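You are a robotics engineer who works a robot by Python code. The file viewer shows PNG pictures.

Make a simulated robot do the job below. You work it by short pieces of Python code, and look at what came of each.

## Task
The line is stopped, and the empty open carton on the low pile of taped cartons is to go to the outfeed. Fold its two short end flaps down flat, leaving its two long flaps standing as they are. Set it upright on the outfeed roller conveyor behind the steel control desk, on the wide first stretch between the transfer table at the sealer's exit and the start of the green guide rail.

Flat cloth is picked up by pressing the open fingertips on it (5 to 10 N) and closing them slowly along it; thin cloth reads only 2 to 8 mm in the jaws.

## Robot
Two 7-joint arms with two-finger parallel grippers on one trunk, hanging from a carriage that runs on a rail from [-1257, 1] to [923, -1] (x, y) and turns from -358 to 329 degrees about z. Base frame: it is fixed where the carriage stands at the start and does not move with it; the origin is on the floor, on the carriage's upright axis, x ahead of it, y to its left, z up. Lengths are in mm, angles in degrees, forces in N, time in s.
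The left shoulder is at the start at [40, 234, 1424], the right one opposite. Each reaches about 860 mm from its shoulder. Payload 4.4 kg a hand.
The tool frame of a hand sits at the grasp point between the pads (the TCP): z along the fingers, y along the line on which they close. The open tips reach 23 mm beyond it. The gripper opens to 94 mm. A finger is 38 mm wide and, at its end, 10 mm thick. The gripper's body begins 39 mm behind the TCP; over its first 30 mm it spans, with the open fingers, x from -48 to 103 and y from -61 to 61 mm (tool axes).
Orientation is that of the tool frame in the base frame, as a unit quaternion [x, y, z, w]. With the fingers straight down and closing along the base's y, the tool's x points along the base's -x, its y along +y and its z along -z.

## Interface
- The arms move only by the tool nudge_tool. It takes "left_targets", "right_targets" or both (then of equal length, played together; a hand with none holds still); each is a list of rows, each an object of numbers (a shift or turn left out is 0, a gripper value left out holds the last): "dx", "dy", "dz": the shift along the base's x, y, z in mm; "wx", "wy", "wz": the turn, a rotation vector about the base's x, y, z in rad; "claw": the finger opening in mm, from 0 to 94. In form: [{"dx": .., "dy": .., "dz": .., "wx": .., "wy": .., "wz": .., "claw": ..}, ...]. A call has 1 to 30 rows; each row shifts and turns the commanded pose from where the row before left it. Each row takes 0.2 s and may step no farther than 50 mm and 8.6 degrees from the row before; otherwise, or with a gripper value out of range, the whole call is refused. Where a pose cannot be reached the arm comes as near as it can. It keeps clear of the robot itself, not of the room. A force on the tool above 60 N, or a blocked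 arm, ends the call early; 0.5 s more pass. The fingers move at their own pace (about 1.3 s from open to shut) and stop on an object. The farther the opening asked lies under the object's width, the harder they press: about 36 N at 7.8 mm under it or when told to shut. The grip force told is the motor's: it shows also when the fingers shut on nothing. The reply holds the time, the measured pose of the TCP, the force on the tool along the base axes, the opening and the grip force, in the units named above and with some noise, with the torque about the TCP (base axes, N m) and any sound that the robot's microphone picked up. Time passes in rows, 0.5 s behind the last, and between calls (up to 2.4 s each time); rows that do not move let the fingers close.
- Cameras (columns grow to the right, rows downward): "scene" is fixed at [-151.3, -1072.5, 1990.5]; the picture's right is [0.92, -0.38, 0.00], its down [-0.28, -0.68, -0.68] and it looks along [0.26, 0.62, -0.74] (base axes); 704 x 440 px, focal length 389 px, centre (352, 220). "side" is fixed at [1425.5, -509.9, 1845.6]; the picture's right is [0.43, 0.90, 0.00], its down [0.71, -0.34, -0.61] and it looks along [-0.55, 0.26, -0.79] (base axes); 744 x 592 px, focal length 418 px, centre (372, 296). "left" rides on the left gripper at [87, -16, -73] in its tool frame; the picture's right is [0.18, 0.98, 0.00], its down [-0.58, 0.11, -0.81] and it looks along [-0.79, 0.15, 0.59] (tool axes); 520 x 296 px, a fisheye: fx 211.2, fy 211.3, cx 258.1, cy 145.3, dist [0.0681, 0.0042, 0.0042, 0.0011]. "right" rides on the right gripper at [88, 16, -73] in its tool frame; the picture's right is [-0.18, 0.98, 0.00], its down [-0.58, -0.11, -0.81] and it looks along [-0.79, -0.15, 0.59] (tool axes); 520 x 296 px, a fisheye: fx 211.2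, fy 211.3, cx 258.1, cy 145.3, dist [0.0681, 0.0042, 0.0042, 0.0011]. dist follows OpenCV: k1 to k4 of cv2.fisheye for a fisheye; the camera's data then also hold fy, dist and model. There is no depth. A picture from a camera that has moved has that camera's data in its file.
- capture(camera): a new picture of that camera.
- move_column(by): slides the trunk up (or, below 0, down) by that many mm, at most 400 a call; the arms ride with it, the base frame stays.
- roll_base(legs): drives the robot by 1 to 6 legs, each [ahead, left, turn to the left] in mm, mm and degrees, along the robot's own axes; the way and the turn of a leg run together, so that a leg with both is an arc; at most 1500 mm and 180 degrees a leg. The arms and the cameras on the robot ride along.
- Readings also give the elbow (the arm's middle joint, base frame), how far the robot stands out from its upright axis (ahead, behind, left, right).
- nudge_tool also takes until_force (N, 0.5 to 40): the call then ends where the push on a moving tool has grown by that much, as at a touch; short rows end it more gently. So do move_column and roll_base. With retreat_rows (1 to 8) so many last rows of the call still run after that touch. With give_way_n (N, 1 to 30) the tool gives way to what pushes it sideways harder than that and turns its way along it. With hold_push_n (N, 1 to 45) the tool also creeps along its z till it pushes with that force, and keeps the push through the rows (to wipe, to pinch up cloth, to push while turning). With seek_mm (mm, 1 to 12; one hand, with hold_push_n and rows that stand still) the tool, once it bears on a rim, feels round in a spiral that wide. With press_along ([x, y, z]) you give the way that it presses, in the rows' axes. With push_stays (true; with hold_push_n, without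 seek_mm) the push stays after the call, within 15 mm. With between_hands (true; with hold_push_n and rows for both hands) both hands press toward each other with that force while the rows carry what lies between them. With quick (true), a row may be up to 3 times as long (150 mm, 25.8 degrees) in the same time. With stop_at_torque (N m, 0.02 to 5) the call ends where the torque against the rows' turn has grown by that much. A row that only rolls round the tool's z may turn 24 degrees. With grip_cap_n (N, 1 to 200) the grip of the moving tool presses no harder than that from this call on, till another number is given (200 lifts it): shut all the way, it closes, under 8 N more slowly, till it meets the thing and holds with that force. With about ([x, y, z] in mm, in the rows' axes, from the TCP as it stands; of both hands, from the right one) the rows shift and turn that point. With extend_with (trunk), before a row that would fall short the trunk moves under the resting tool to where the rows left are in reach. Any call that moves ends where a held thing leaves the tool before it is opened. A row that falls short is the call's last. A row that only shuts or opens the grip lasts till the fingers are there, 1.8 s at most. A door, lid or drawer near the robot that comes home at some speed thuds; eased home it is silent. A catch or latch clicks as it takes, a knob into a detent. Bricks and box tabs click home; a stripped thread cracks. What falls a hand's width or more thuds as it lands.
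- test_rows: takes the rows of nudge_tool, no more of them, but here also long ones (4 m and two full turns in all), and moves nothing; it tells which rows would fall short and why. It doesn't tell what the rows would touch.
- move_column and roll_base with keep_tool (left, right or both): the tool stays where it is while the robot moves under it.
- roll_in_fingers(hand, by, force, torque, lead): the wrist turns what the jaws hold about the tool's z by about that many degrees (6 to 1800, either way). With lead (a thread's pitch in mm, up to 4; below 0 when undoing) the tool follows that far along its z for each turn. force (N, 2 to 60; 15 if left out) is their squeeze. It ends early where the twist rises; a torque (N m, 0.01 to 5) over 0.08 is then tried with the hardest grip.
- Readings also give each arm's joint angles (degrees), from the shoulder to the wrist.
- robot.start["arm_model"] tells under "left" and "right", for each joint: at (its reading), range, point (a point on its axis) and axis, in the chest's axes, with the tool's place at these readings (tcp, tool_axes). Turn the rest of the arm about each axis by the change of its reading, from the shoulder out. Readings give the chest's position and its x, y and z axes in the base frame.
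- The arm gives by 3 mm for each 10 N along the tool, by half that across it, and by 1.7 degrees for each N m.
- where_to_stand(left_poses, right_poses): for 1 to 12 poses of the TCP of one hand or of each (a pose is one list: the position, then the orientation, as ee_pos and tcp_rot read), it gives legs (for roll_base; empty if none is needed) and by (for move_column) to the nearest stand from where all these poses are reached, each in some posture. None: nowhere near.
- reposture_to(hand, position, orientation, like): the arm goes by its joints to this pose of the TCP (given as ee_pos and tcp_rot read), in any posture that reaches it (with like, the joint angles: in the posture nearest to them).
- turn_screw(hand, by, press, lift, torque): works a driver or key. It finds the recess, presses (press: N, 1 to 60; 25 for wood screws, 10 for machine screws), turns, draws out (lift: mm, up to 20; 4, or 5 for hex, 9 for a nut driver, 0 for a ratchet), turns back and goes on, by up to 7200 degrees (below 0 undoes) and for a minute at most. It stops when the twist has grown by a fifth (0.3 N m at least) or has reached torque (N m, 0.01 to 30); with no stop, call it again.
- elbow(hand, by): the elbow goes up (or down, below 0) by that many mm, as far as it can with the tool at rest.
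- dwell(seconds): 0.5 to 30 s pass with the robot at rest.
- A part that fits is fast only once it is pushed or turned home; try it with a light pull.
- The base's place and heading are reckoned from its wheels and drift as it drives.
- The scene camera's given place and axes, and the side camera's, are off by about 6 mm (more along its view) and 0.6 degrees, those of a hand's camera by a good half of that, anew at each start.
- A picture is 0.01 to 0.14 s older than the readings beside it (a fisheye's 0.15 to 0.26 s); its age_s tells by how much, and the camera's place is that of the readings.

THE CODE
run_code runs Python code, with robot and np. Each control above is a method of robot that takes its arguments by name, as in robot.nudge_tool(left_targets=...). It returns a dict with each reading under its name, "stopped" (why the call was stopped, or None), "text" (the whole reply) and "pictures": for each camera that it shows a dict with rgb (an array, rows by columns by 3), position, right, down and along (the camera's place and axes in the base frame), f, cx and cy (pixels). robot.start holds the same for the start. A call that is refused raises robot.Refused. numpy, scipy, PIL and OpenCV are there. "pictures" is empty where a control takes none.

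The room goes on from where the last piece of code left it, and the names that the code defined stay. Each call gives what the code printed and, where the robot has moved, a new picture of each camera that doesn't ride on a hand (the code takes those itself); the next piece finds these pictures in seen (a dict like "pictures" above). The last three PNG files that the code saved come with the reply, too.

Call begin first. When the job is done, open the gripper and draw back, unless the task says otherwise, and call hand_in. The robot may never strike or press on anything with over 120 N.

Request:
begin()

```text
The code runs in /workdir/runs/start0.
clock: 0.0
left_ee_pos: [446.6, 42.7, 1029.3]
left_tcp_rot: [0.0, 1.0, 0.0, 0.0]
left_wrist_force: [0.2, -0.5, -0.5]
left_moment: [0.01, -0.01, 0.0]
left_gripper_width: 94.0
left_grasp_force: 0.0
left_joint angles: [30.4, 11.8, -49.4, 98.3, 31.8, -108.4, 53.7]
left_elbow: [246.5, 286.0, 1112.6]
right_ee_pos: [333.9, -298.6, 1074.3]
right_tcp_rot: [0.0, 1.0, 0.0, 0.0]
right_wrist_force: [0.6, -0.3, -0.9]
right_moment: [-0.02, 0.03, 0.0]
right_gripper_width: 94.0
right_grasp_force: 0.0
right_joint angles: [28.6, 64.9, -55.7, 130.2, 57.6, -86.8, 58.6]
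right_elbow: [142.6, -560.4, 1272.6]
trunk travel left (down, up): [-561.0, 209.0]
robot x, y, heading: [1.5, 2.0, 0.0]
stands out: [501.0, 94.0, 361.0, 640.0]
chest position: [0.0, 0.4, 1423.0]
chest axes: [[1.0, 0.0, 0.0], [0.0, 1.0, 0.0], [0.0, 0.0, 1.0]]
at 0 s; pictures: scene, side
```

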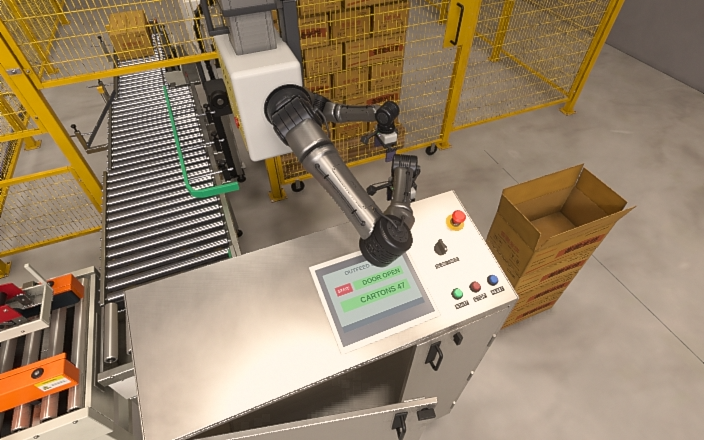

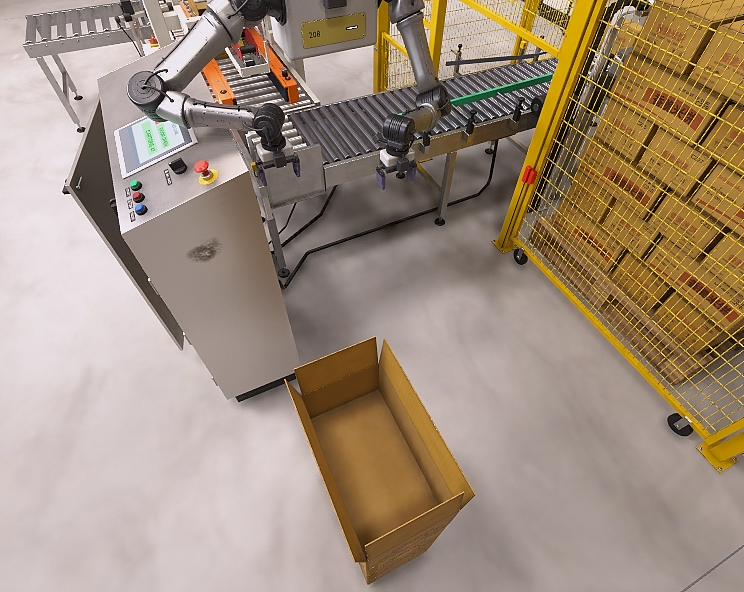

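```python
import numpy as np, cv2, json
from PIL import Image
s=robot.start
print(s.keys())
print(s['arm_model'])
for k,p in s['pictures'].items():
    print(k,{a:b for a,b in p.items() if a!='rgb'})
    Image.fromarray(p['rgb']).resize((p['rgb'].shape[1]*2,p['rgb'].shape[0]*2),Image.LANCZOS).save(f'{k}0.png')
```

```text
dict_keys(['stopped', 'text', 'clock', 'left_ee_pos', 'left_tcp_rot', 'left_wrist_force', 'left_moment', 'left_gripper_width', 'left_grasp_force', 'left_joint angles', 'left_elbow', 'right_ee_pos', 'right_tcp_rot', 'right_wrist_force', 'right_moment', 'right_gripper_width', 'right_grasp_force', 'right_joint angles', 'right_elbow', 'trunk travel left (down, up)', 'robot x, y, heading', 'stands out', 'chest position', 'chest axes', 'pictures', 'arm_model'])
{'left': {'at': [30.41, 11.84, -49.39, 98.27, 31.76, -108.35, 53.69], 'range': [[-66.0, 170.0], [-23.0, 147.0], [-147.0, 147.0], [2.0, 144.0], [-164.0, 164.0], [-115.0, 115.0], [-172.0, 172.0]], 'point': [[40.0, 161.4, 0.0], [40.0, 234.3, 0.0], [95.7, 257.4, -94.8], [245.6, 287.9, -310.0], [322.3, 211.3, -302.5], [446.8, 42.0, -232.9], [446.8, 42.0, -287.9]], 'axis': [[0.0, -1.0, 0.0], [0.8624, 0.0, 0.5062], [-0.4954, -0.2051, 0.8441], [-0.5871, -0.6371, -0.4994], [-0.5623, 0.7648, -0.3145], [-0.8057, -0.5923, 0.0002], [0.0004, -0.0001, 1.0]], 'slides': [False, False, False, False, False, False, False], 'tcp': [446.7, 42.0, -394.9], 'tool_axes': [[-1.0, -0.0002, 0.0004], [-0.0002, 1.0, 0.0001], [-0.0004, 0.0001, -1.0]]}, 'right': {'at': [28.58, 64.87, -55.71, 130.19, 57.61, -86.83, 58.6], 'range': [[-66.0, 170.0], [-23.0, 147.0], [-147.0, 147.0], [2.0, 144.0], [-164.0, 164.0], [-115.0, 115.0], [-172.0, 172.0]], 'point': [[40.0, -161.4, 0.0], [40.0, -234.4, 0.0], [62.8, -336.1, -41.9], [142.7, -562.4,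 -151.7], [219.0, -488.2, -174.2], [334.1, -299.6, -186.5], [334.1, -299.6, -241.5]], 'axis': [[0.0, -1.0, 0.0], [-0.8782, 0.0, -0.4784], [0.2031, -0.9054, -0.3729], [0.4816, -0.2392, 0.8431], [0.5202, 0.8522, -0.0554], [0.8535, -0.521, 0.0001], [0.0, -0.0001, -1.0]], 'slides': [False, False, False, False, False, False, False], 'tcp': [334.1, -299.6, -348.5], 'tool_axes': [[-1.0, 0.0, 0.0], [0.0, 1.0, -0.0001], [0.0, -0.0001, -1.0]]}}
scene {'position': array([ -151.3, -1072.5,  1990.5]), 'right': array([ 0.9235, -0.3837,  0.    ]), 'down': array([-0.2825, -0.6799, -0.6767]), 'along': array([ 0.2596,  0.6249, -0.7363]), 'f': 389.2, 'cx': 352.0, 'cy': 220.0, 'age_s': 0.103}
right {'position': array([ 247.6, -283.4, 1147.9]), 'right': array([ 1.843e-01,  9.829e-01, -1.000e-04]), 'down': array([ 0.5808, -0.1088,  0.8067]), 'along': array([ 0.7929, -0.1488, -0.5909]), 'f': 211.2, 'cx': 258.1, 'cy': 145.3, 'fy': 211.3, 'dist': array([0.0681, 0.0042, 0.0042, 0.0011]), 'model': 'fisheye', 'age_s': 0.171}
left {'position': array([ 359. ,   25.9, 1101.2]), 'right': array([-0.1862,  0.9825,  0.0014]), 'down': array([0.5803, 0.1088, 0.8071]), 'along': array([ 0.7929,  0.1511, -0.5904]), 'f': 211.2, 'cx': 258.1, 'cy': 145.3, 'fy': 211.3, 'dist': array([0.0681, 0.0042, 0.0042, 0.0011]), 'model': 'fisheye', 'age_s': 0.174}
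side {'position': array([1425.5, -509.9, 1845.6]), 'right': array([0.4288, 0.9034, 0.    ]), 'down': array([ 0.7136, -0.3387, -0.6132]), 'along': array([-0.554 ,  0.2629, -0.7899]), 'f': 417.7, 'cx': 372.0, 'cy': 296.0, 'age_s': 0.128}
at 0 s; pictures: right0.png, left0.png, side0.png
```

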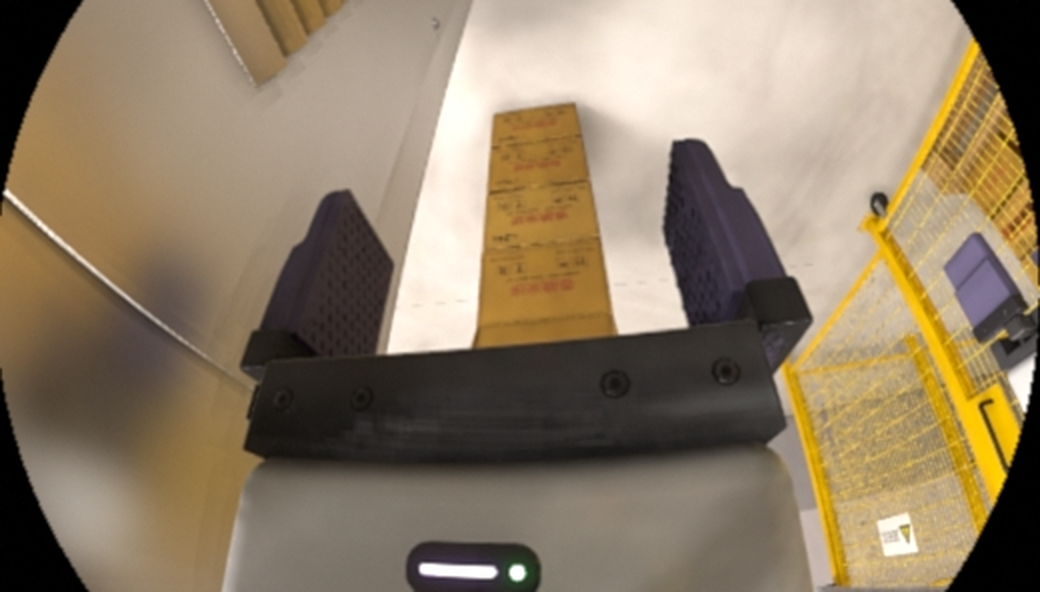

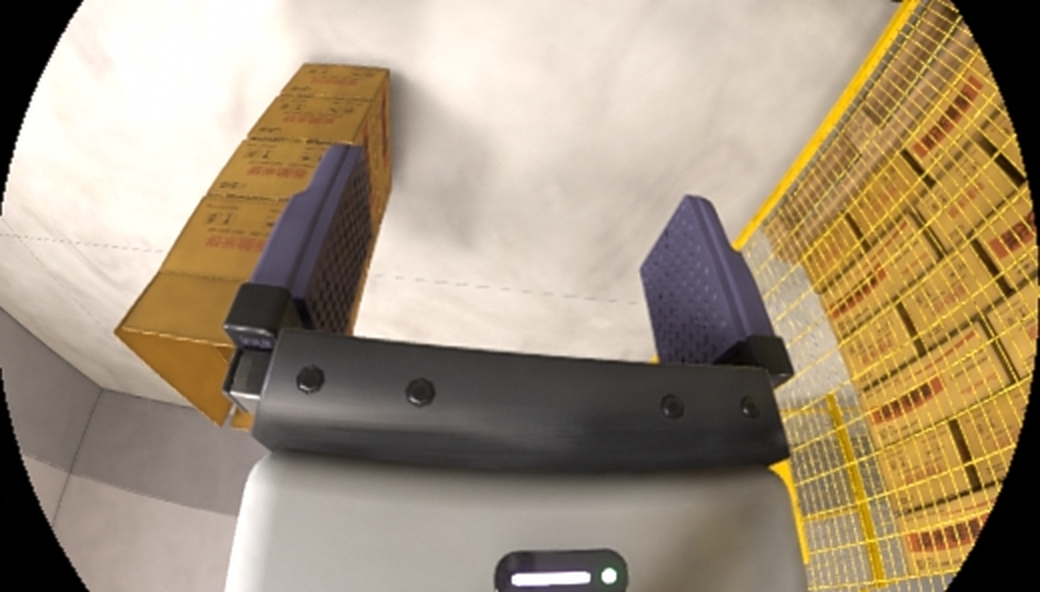

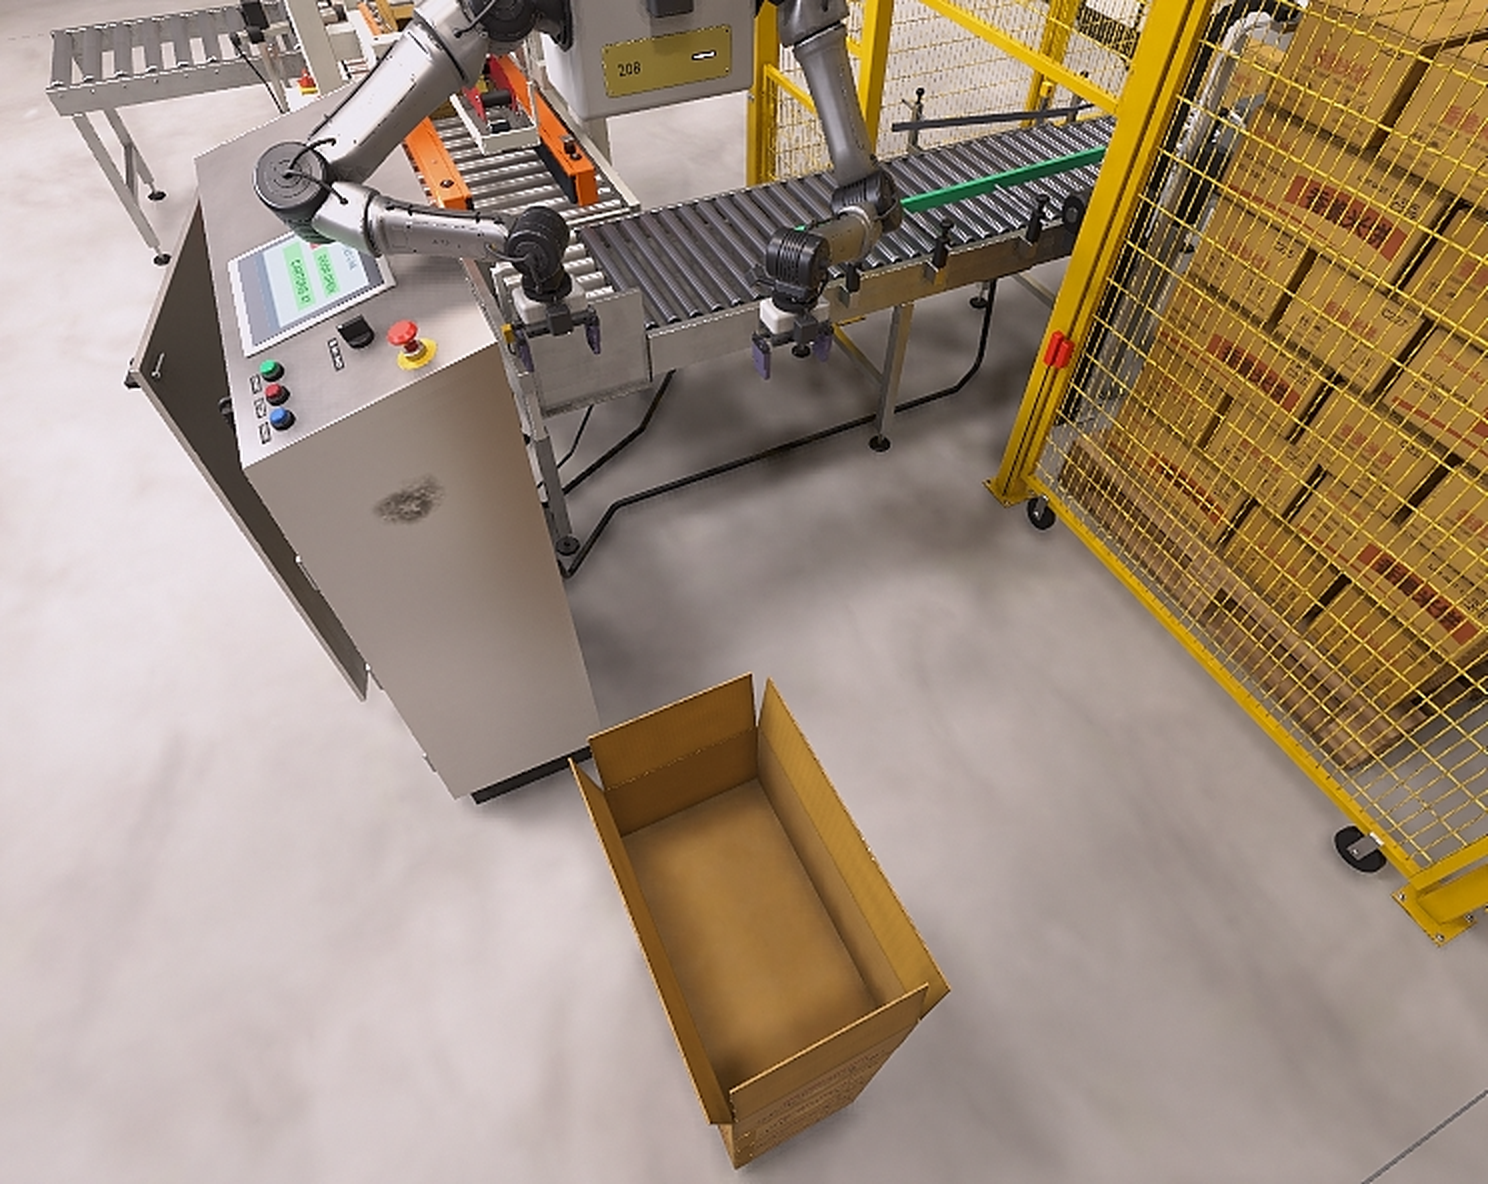

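```python
from PIL import ImageDraw
P0=s['pictures']
def crop(p,box,sc,name,grid=20,marks=None):
    im=Image.fromarray(p['rgb'] if isinstance(p,dict) else p).crop(box)
    im=im.resize((im.width*sc,im.height*sc),Image.BICUBIC)
    d=ImageDraw.Draw(im)
    if grid:
        for x in range((box[0]//grid+1)*grid,box[2],grid):
            X=(x-box[0]+0.5)*sc; d.line([(X,0),(X,8)],fill=(0,255,255)); d.text((X+2,8),str(x),fill=(0,255,255))
            for y in range((box[1]//grid+1)*grid,box[3],grid):
                Y=(y-box[1]+0.5)*sc; d.ellipse([X-1,Y-1,X+1,Y+1],fill=(0,255,255))
        for y in range((box[1]//grid+1)*grid,box[3],grid):
            Y=(y-box[1]+0.5)*sc; d.line([(0,Y),(8,Y)],fill=(0,255,255)); d.text((10,Y-4),str(y),fill=(0,255,255))
    if marks:
        for m in marks:
            X=(m[0]-box[0]+0.5)*sc;Y=(m[1]-box[1]+0.5)*sc
            d.ellipse([X-3,Y-3,X+3,Y+3],outline=(255,0,255))
    im.save(name)
def ray(p,u,v):
    x=(u-p['cx'])/p['f']; y=(v-p['cy'])/p.get('fy',p['f'])
    if p.get('model')=='fisheye':
        td=np.hypot(x,y); th=td; k=p['dist']
        for i in range(20):
            th=th-(th*(1+k[0]*th**2+k[1]*th**4+k[2]*th**6+k[3]*th**8)-td)/(1+3*k[0]*th**2+5*k[1]*th**4+7*k[2]*th**6+9*k[3]*th**8)
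        d=np.sin(th)*(x*p['right']+y*p['down'])/max(td,1e-9)+np.cos(th)*p['along']
    else: d=x*p['right']+y*p['down']+p['along']
    return np.array(p['position'],float),d/np.linalg.norm(d)
def proj(p,X):
    d=np.array(X,float)-p['position']; x,y,z=d@p['right'],d@p['down'],d@p['along']
    if p.get('model')=='fisheye':
        r=np.hypot(x,y); th=np.arctan2(r,z);k=p['dist']; td=th*(1+k[0]*th**2+k[1]*th**4+k[2]*th**6+k[3]*th**8)
        return np.array([p['cx']+p['f']*td*x/r,p['cy']+p['fy']*td*y/r])
    return np.array([p['cx']+p['f']*x/z,p['cy']+p['f']*y/z])
def tri(*obs):
    A=np.zeros((3,3));b=np.zeros(3);R=[]
    for p,u,v in obs:
        o,d=ray(p,u,v);M=np.eye(3)-np.outer(d,d);A+=M;b+=M@o;R.append((o,M))
    X=np.linalg.solve(A,b)
    return X.round(1),[round(float(np.linalg.norm(M@(X-o))),1) for o,M in R]
def onz(p,u,v,z):
    o,d=ray(p,u,v);return (o+d*(z-o[2])/d[2]).round(1)
crop(P0['scene'],(470,150,650,340),6,'a.png')
crop(P0['side'],(270,325,490,592),5,'b.png')
crop(P0['scene'],(0,0,352,440),3,'c.png')
```

```text
at 0 s; pictures: a.png, b.png, c.png
```

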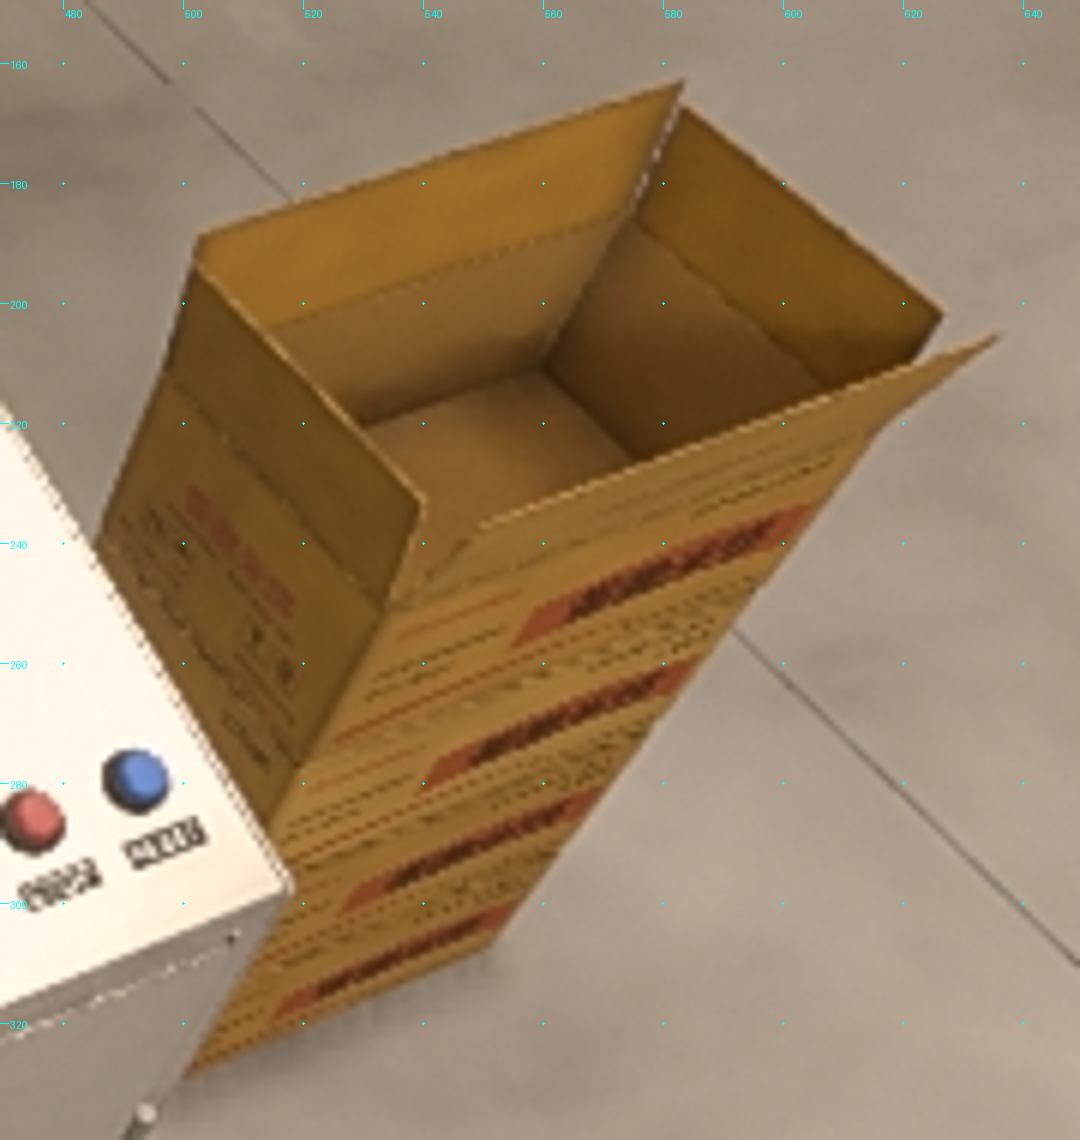

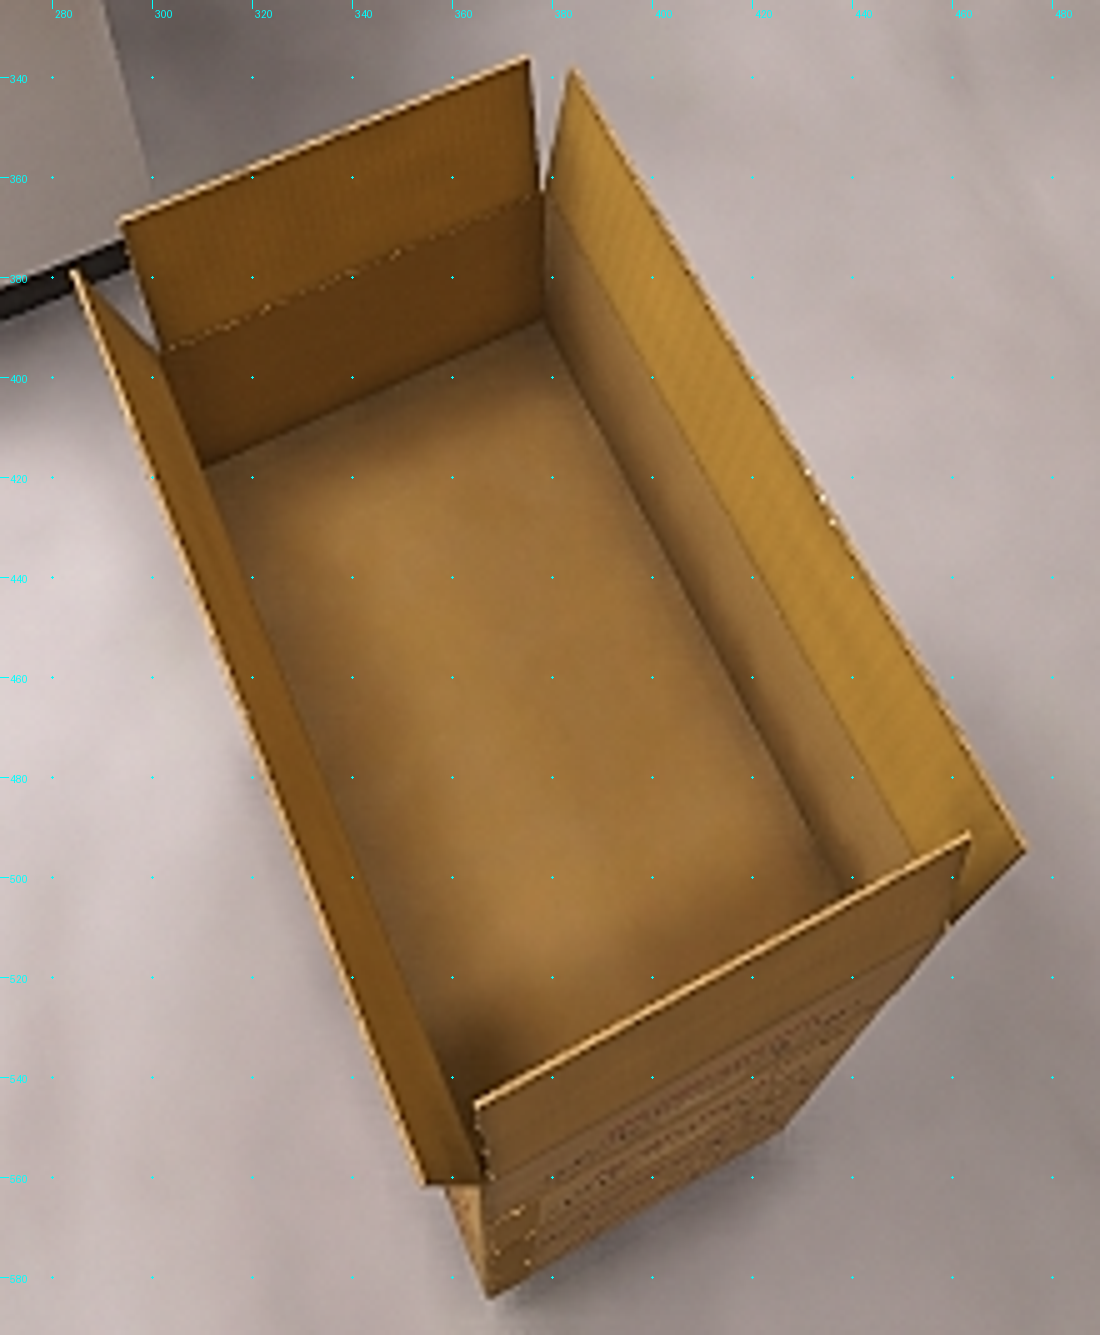

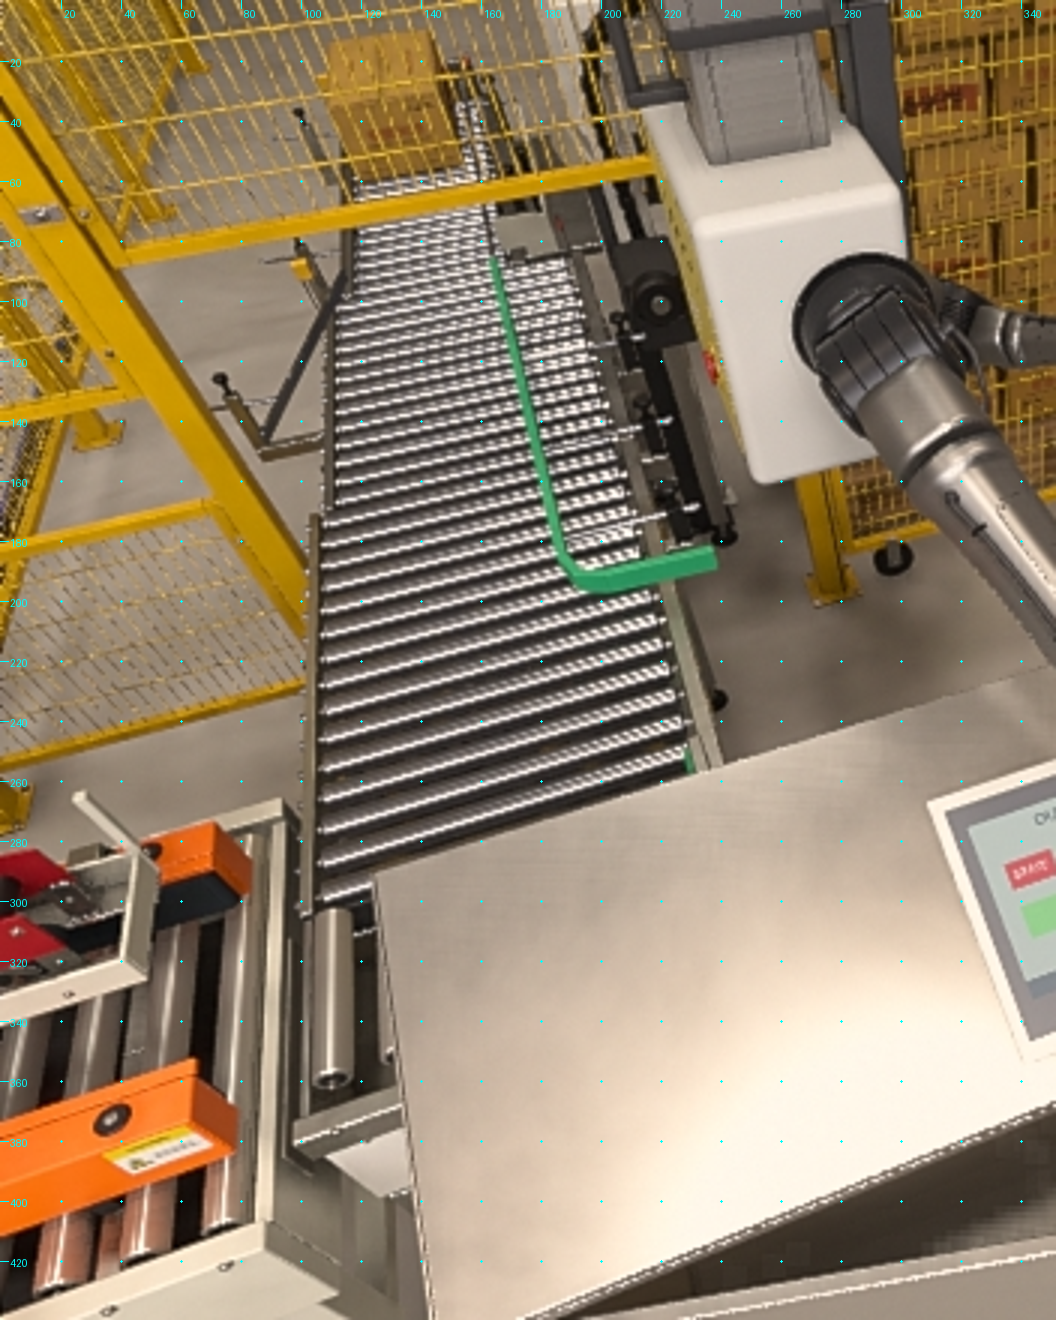

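```python
sc_,sd_=P0['scene'],P0['side']
pts={'nearTop+':((502.2,193.7),(375.1,336.1)),'nearTop-':((540.2,232.8),(293.5,368.5)),'nearH+':((497.5,211.5),(378.1,362.9)),'nearH-':((533.7,250.7),(301.9,394.9)),
'farTop+':((583.2,167.3),(463.3,491.1)),'farTop-':((626.7,202),(364.7,545.3)),'long+near':((502.8,189),(383.9,338.1)),'long+far':((583.5,163),(474.7,494.5)),
'long-near':((549.8,237.3),(284.1,378.7)),'long-far':((636.2,205.5),(354.5,561.3)),'farH+':((574.8,185.7),(459.1,509.7)),
'floor far-':((551,307.5),(367.5,584))}
for k,(a,b) in pts.items(): print(k,tri((sc_,*a),(sd_,*b)))
print('floor',onz(sc_,500,328.5,0),onz(sc_,551,307.5,0),onz(sd_,367.5,584,0),onz(sd_,426,551,0))
crop(P0['side'],(180,0,580,260),4,'a.png')
crop(P0['side'],(60,20,330,420),3,'b.png')
```

```text
nearTop+ (array([ 872.6, -234.7,  876.7]), [4.6, 4.6])
nearTop- (array([ 871.5, -467.2,  878. ]), [6.0, 6.0])
nearH+ (array([ 892. , -232.2,  758.4]), [6.3, 6.3])
nearH- (array([ 891.9, -467.7,  759.3]), [6.5, 6.5])
farTop+ (array([1309.7, -233.5,  877.5]), [4.7, 4.7])
farTop- (array([1310.3, -467.9,  876.7]), [4.6, 4.6])
long+near (array([ 889.8, -215.7,  879.7]), [5.6, 5.6])
long+far (array([1326.3, -216. ,  882.8]), [5.4, 5.4])
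long-near (array([ 889.2, -498.4,  878.3]), [5.8, 5.8])
long-far (array([1326.7, -497.9,  878.6]), [4.1, 4.1])
farH+ (array([1326.2, -232.2,  761. ]), [4.5, 4.5])
floor far- (array([1323.2, -472.8,   33.8]), [8.3, 8.3])
floor [ 993.6 -449.6    0. ] [1345.9 -454.5    0. ] [1324.1 -480.     0. ] [1325.8 -235.8    0. ]
at 0 s; pictures: a.png, b.png
```

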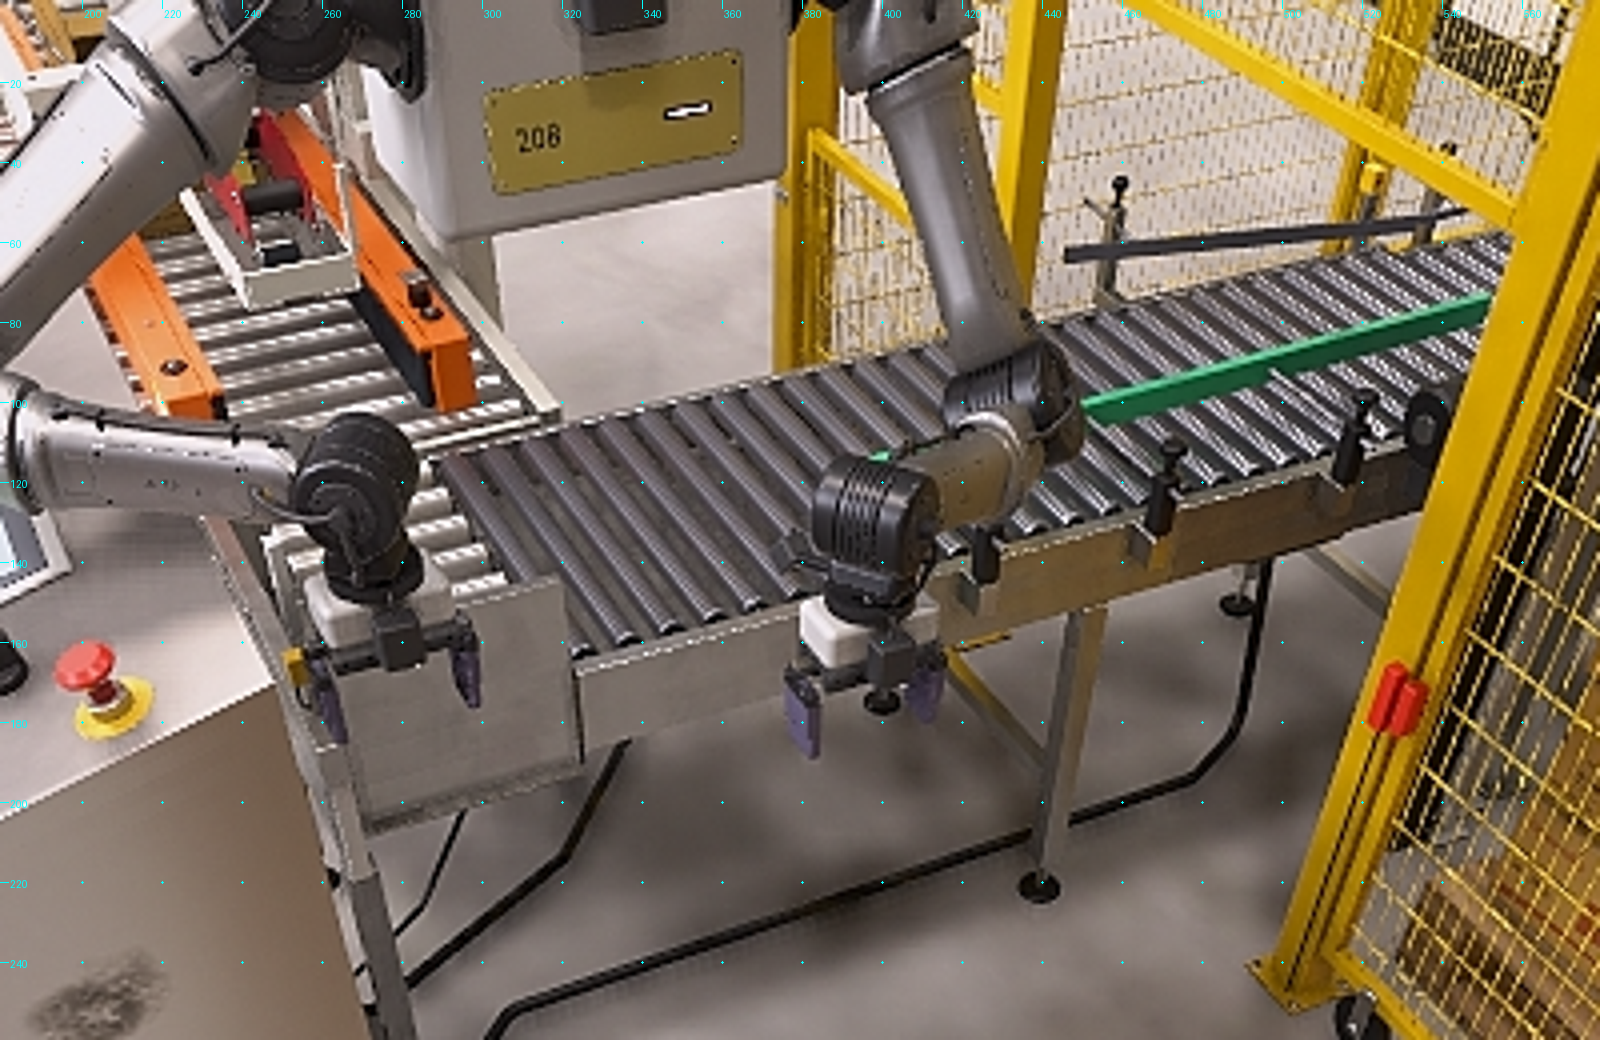

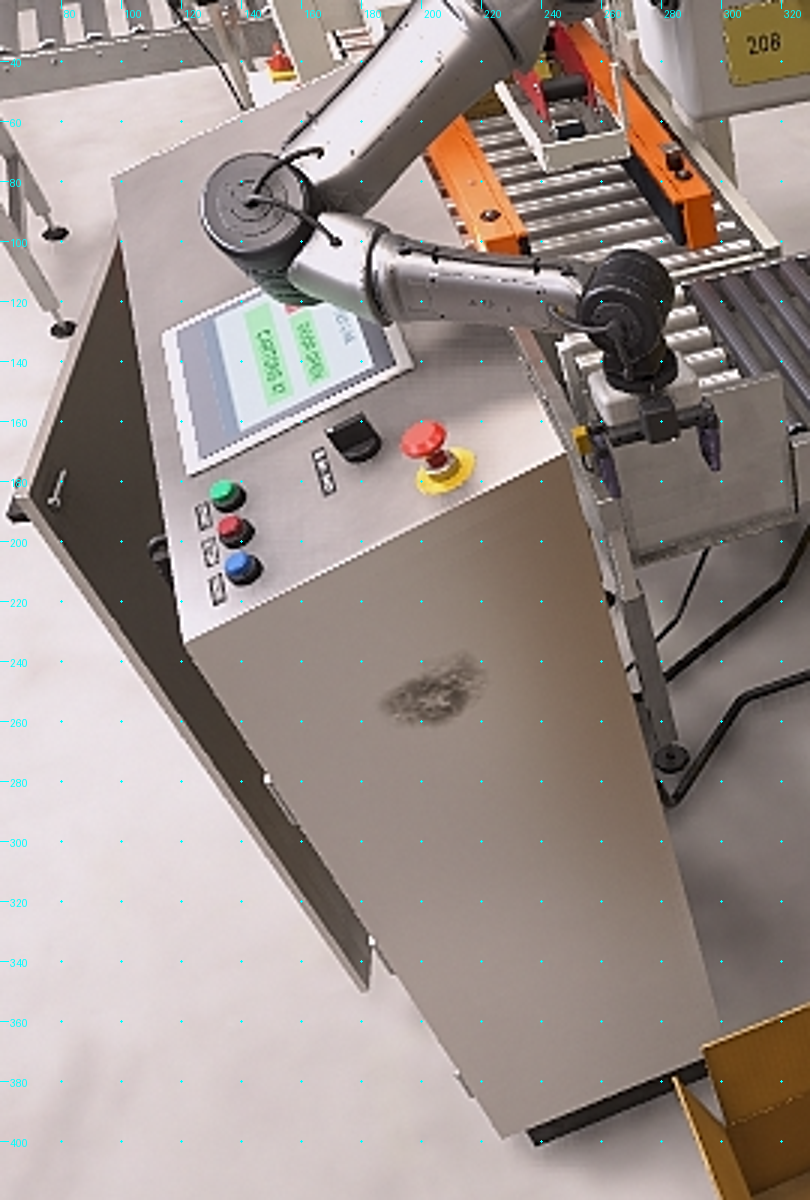

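```python
print('desk ++',tri((sc_,454,190),(sd_,246,171)))
print('desk +-',tri((sc_,518,297),(sd_,122,233)))
print('estop',tri((sc_,459,215),(sd_,201,165)))
print('sealer corner',tri((sc_,93,266),(sd_,319,103)))
print('orange',tri((sc_,72,274),(sd_,288,86)), tri((sc_,83,289),(sd_,297,85)))
print('conv start',tri((sc_,105,300),(sd_,290,114)))
print('knob',tri((sc_,73,126),(sd_,459.5,45)))
print('post foot',tri((sc_,277,198),(sd_,503,246)))
print('wheel',tri((sc_,297,186),(sd_,520,256)))
for z in (600,650,700):
  print(z,[onz(sc_,*a,z) for a in [(105,300),(105,172),(227,250),(215,198),(125,291)]], [onz(sd_,*a,z) for a in [(290,114),(324,165),(378,150),(376,94),(306,144)]])
print(onz(sc_,125,291,1100),onz(sc_,125,291,1150))
```

```text
desk ++ (array([ 457.3, -407.1, 1194.2]), [4.7, 4.7])
desk +- (array([ 454.6, -745.6, 1109.7]), [3.9, 3.9])
estop (array([ 404.9, -508. , 1207.7]), [3.1, 3.1])
sealer corner (array([-776.2,  211.6,  665.4]), [10.4, 10.4])
orange (array([-776. ,   56.4,  800.7]), [19.9, 19.9]) (array([-785.2,   77.4,  753. ]), [28.4, 28.4])
conv start (array([-731.2,   24.2,  662.9]), [6.6, 6.6])
knob (array([-855.1, 1167.5,  776.2]), [7.4, 7.4])
post foot (array([ 126.3, 1004.2,   11.4]), [9.5, 9.5])
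wheel (array([282.6, 990.8,  81.8]), [12.6, 12.6])
600 [array([-762.1,   84.9,  600. ]), array([-772.5,  955.7,  600. ]), array([-255. ,  154.5,  600. ]), array([-249.9,  517.9,  600. ]), array([-685.9,   99.5,  600. ])] [array([-836.2,   45.6,  600. ]), array([-298.4,   43.1,  600. ]), array([-299.9,  343.3,  600. ]), array([-834.1,  589.2,  600. ]), array([-511.7,   25.1,  600. ])]
650 [array([-740.2,   43.3,  650. ]), array([-750.1,  882.8,  650. ]), array([-251.2,  110.3,  650. ]), array([-246.4,  460.7,  650. ]), array([-666.7,   57.4,  650. ])] [array([-745.4,   23.3,  650. ]), array([-229.2,   20.9,  650. ]), array([-230.6,  309.1,  650. ]), array([-743.4,  545.1,  650. ]), array([-433.9,    3.6,  650. ])]
700 [array([-718.2,    1.7,  700. ]), array([-727.8,  809.9,  700. ]), array([-247.5,   66.2,  700. ]), array([-242.8,  403.5,  700. ]), array([-647.5,   15.2,  700. ])] [array([-654.6,    1. ,  700. ]), array([-160. ,   -1.3,  700. ]), array([-161.4,  274.8,  700. ]), array([-652.7,  501. ,  700. ]), array([-356.2,  -17.9,  700. ])]
[-493.7 -321.9 1100. ] [-474.5 -364.1 1150. ]
at 0 s; pictures: none, as the robot has not moved
```

```python
from scipy.spatial.transform import Rotation as R, Slerp
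last=s
def show(r,full=False):
    global last
    last=r
    print('stopped:',r.get('stopped'),'t',r.get('clock'))
    for h in ('left','right'):
        if h+'_ee_pos' in r:
            M=R.from_quat(r[h+'_tcp_rot']).as_matrix()
            print(h,r[h+'_ee_pos'],'x',M[:,0].round(2),'z',M[:,2].round(2),'F',r[h+'_wrist_force'],'M',r[h+'_moment'],'w',r[h+'_gripper_width'],'g',r[h+'_grasp_force'],'\n   elb',r[h+'_elbow'],'q',r[h+'_joint angles'])
    print('base',r.get('robot x, y, heading'),'chest',r.get('chest position'),'travel',r.get('trunk travel left (down, up)'),'out',r.get('stands out'))
    if full: print(r['text'])
r=robot.move_column(by=150); show(r)
r=robot.roll_base(legs=[[880,0,0]]); show(r,True)
```

```text
stopped: None t 2.4
left [445.5, 42.5, 1178.9] x [-1.  0.  0.] z [ 0.  0. -1.] F [0.1, -0.3, 0.6] M [0.04, -0.01, -0.01] w 94.0 g 0.1 
   elb [244.8, 290.6, 1260.8] q [30.5, 11.8, -49.5, 98.3, 31.8, -108.4, 53.8]
right [333.7, -299.6, 1224.2] x [-1.  0.  0.] z [ 0.  0. -1.] F [0.5, 0.6, 0.3] M [0.05, 0.0, 0.01] w 94.0 g 0.0 
   elb [143.8, -560.7, 1422.2] q [28.7, 64.9, -55.7, 130.2, 57.7, -87.0, 58.6]
base [1.5, 2.0, 0.0] chest [-0.4, 0.2, 1572.1] travel [-711.0, 59.0] out [501.0, 94.0, 361.0, 640.0]
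stopped: None t 7.1
left [1328.9, 43.6, 1177.9] x [-1.   -0.01  0.  ] z [-0. -0. -1.] F [-0.1, 0.3, -0.3] M [0.0, -0.02, -0.03] w 94.0 g 0.1 
   elb [1126.4, 287.1, 1264.5] q [30.5, 11.8, -49.4, 98.4, 31.9, -108.5, 53.8]
right [1218.6, -298.0, 1225.6] x [-1.   -0.01 -0.  ] z [ 0.  0. -1.] F [-0.3, -0.4, 0.7] M [0.06, -0.01, 0.02] w 94.0 g 0.0 
   elb [1027.6, -565.2, 1422.0] q [28.7, 64.9, -55.7, 130.3, 57.7, -86.9, 58.6]
base [878.3, 2.9, 0.5] chest [883.3, 0.7, 1572.2] travel [-710.0, 60.0] out [500.0, 94.0, 361.0, 640.0]
clock: 7.1
left_ee_pos: [1328.9, 43.6, 1177.9]
left_tcp_rot: [-0.003, 1.0, 0.0, -0.001]
left_wrist_force: [-0.1, 0.3, -0.3]
left_moment: [0.0, -0.02, -0.03]
left_gripper_width: 94.0
left_grasp_force: 0.1
left_joint angles: [30.5, 11.8, -49.4, 98.4, 31.9, -108.5, 53.8]
left_elbow: [1126.4, 287.1, 1264.5]
right_ee_pos: [1218.6, -298.0, 1225.6]
right_tcp_rot: [-0.004, 1.0, 0.0, 0.001]
right_wrist_force: [-0.3, -0.4, 0.7]
right_moment: [0.06, -0.01, 0.02]
right_gripper_width: 94.0
right_grasp_force: 0.0
right_joint angles: [28.7, 64.9, -55.7, 130.3, 57.7, -86.9, 58.6]
right_elbow: [1027.6, -565.2, 1422.0]
trunk travel left (down, up): [-710.0, 60.0]
robot x, y, heading: [878.3, 2.9, 0.5]
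stands out: [500.0, 94.0, 361.0, 640.0]
chest position: [883.3, 0.7, 1572.2]
chest axes: [[1.0, 0.0068, -0.0002], [-0.0068, 1.0, 0.0], [0.0002, 0.0, 1.0]]
at 7 s; pictures: scene, side
```

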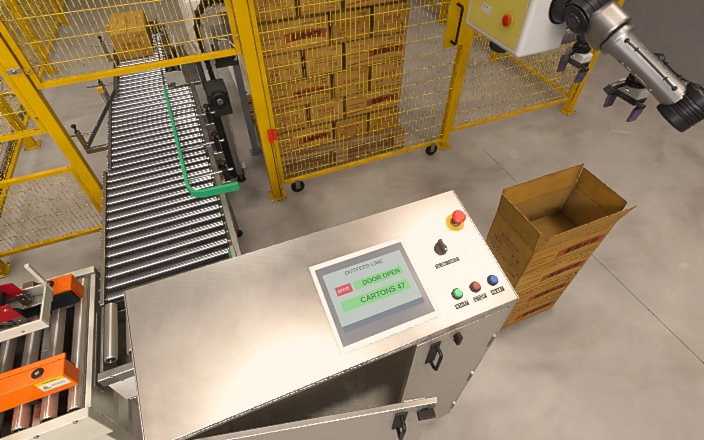

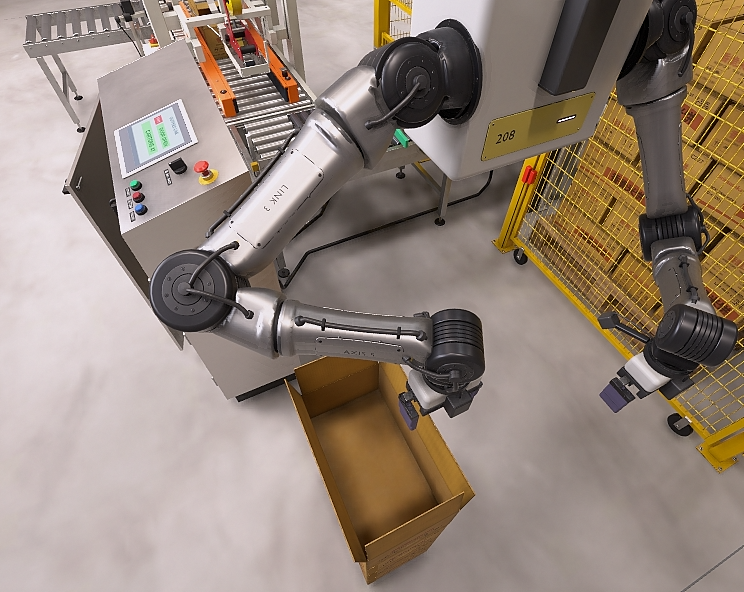

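```python
r=robot.roll_base(legs=[[35,0,0],[0,0,-90.5]]); show(r)
def cap(c):
    r=robot.capture(camera=c); return r['pictures'][c]
def save(p,name,sc=2):
    im=Image.fromarray(p['rgb']); im.resize((im.width*sc,im.height*sc),Image.BICUBIC).save(name)
pl=cap('left');pr=cap('right');save(pl,'a.png');save(pr,'b.png')
```

```text
stopped: None t 11.7
left [951.3, -447.9, 1178.8] x [0.02 1.   0.  ] z [ 0.  0. -1.] F [0.4, 0.6, 0.0] M [0.03, 0.0, -0.02] w 94.0 g 0.2 
   elb [1200.4, -250.6, 1266.2] q [30.5, 11.8, -49.4, 98.4, 31.9, -108.5, 53.8]
right [612.1, -330.0, 1225.2] x [0.02 1.   0.  ] z [ 0.  0. -1.] F [0.3, 0.5, -0.9] M [0.0, 0.0, 0.0] w 94.0 g 0.0 
   elb [352.2, -135.8, 1422.2] q [28.6, 65.0, -55.6, 130.3, 57.7, -86.9, 58.6]
base [917.6, -1.5, -91.1] chest [918.6, -1.1, 1572.2] travel [-710.0, 60.0] out [500.0, 94.0, 361.0, 640.0]
at 12 s; pictures: scene, side, a.png, b.png
```

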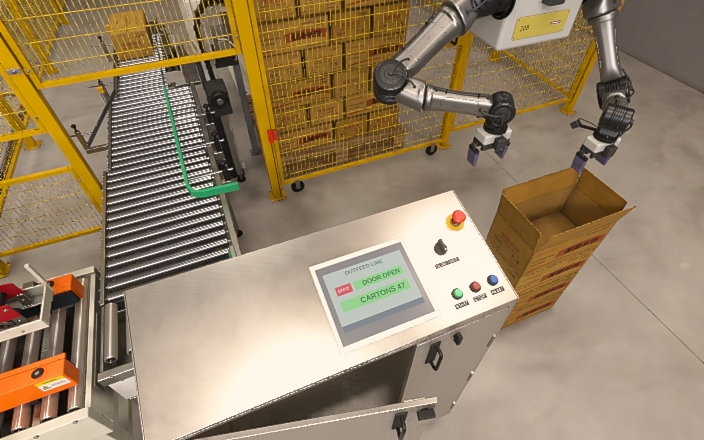

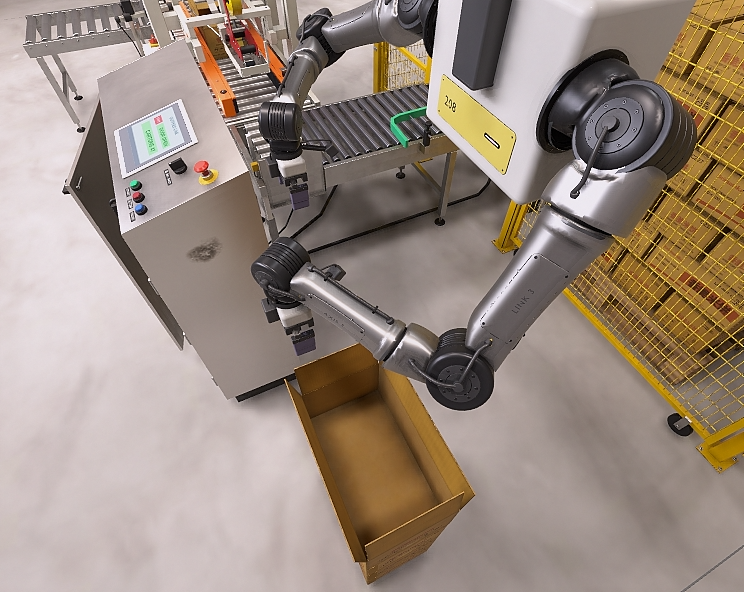

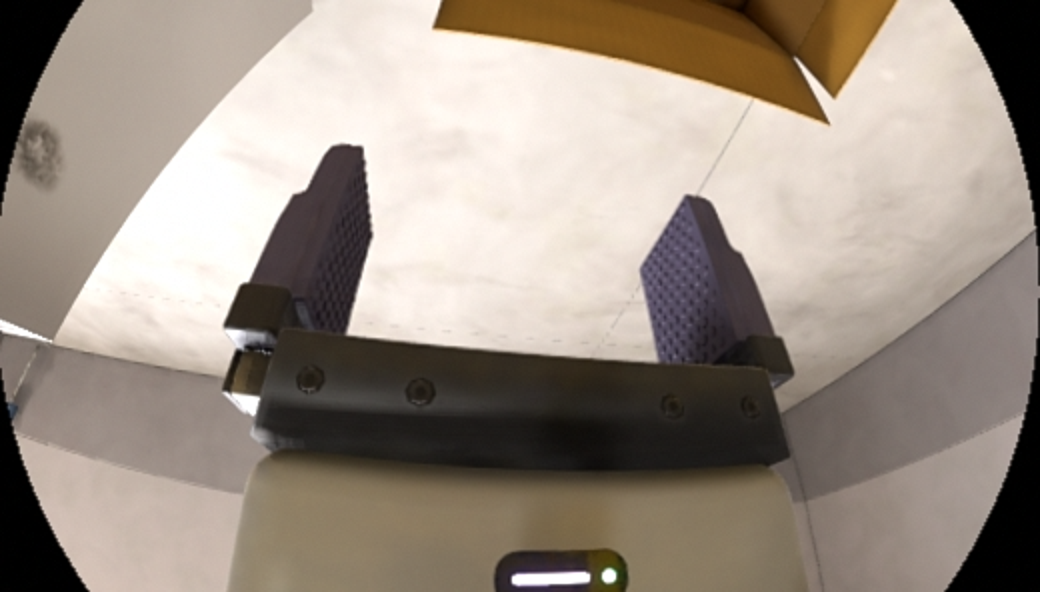

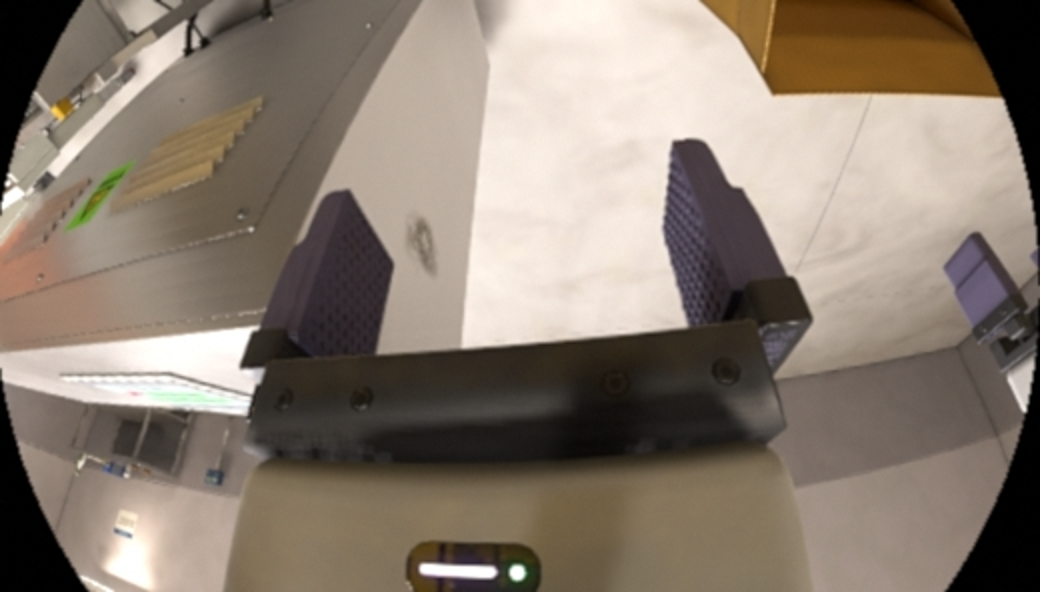

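```python
def pose(h,r=None):
    r=r or last
    return np.array(r[h+'_ee_pos'],float),R.from_quat(r[h+'_tcp_rot'])
def frame(x,z):
    z=np.array(z,float);z/=np.linalg.norm(z);x=np.array(x,float);x-=z*(x@z);x/=np.linalg.norm(x)
    return R.from_matrix(np.c_[x,np.cross(z,x),z])
def mkrow(d,w,claw=None):
    row=dict(dx=float(d[0]),dy=float(d[1]),dz=float(d[2]),wx=float(w[0]),wy=float(w[1]),wz=float(w[2]))
    if claw is not None: row['claw']=float(claw)
    return row
def rows_from(h,poses,claw=None):
    p,q=pose(h);out=[]
    for P,Q in poses:
        out.append(mkrow(np.array(P)-p,(Q*q.inv()).as_rotvec(),claw));p,q=np.array(P,float),Q
    return out
def plan(L=None,Rr=None,step=35,ang=6,cl=None,cr=None,nmin=1):
    n=nmin;T={}
    for h,t in (('left',L),('right',Rr)):
        if t is None: continue
        p,q=pose(h);P=np.array(t[0],float);Q=t[1] if t[1] is not None else q
        T[h]=(p,q,P,Q)
        n=max(n,int(np.ceil(np.linalg.norm(P-p)/step)),int(np.ceil(np.degrees((Q*q.inv()).magnitude())/ang)))
    kw={}
    for h,(p,q,P,Q) in T.items():
        kw[h+'_targets']=[mkrow((P-p)/n,(Q*q.inv()).as_rotvec()/n,cl if h=='left' else cr) for i in range(n)]
    return kw
def go(L=None,Rr=None,step=35,ang=6,cl=None,cr=None,nmin=1,quiet=False,**k):
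    global last
    r=robot.nudge_tool(**plan(L,Rr,step,ang,cl,cr,nmin),**k)
    if quiet: last=r
    else: show(r)
    return r
def test(L=None,Rr=None):
    r=robot.test_rows(**plan(L,Rr,50,8));print(r['text'])
D=frame([0,1,0],[0,0,-1])
test(([1280,-230,1080],D),([940,-230,1080],D))
```

```text
every row is in reach
at 12 s; pictures: scene, side
```

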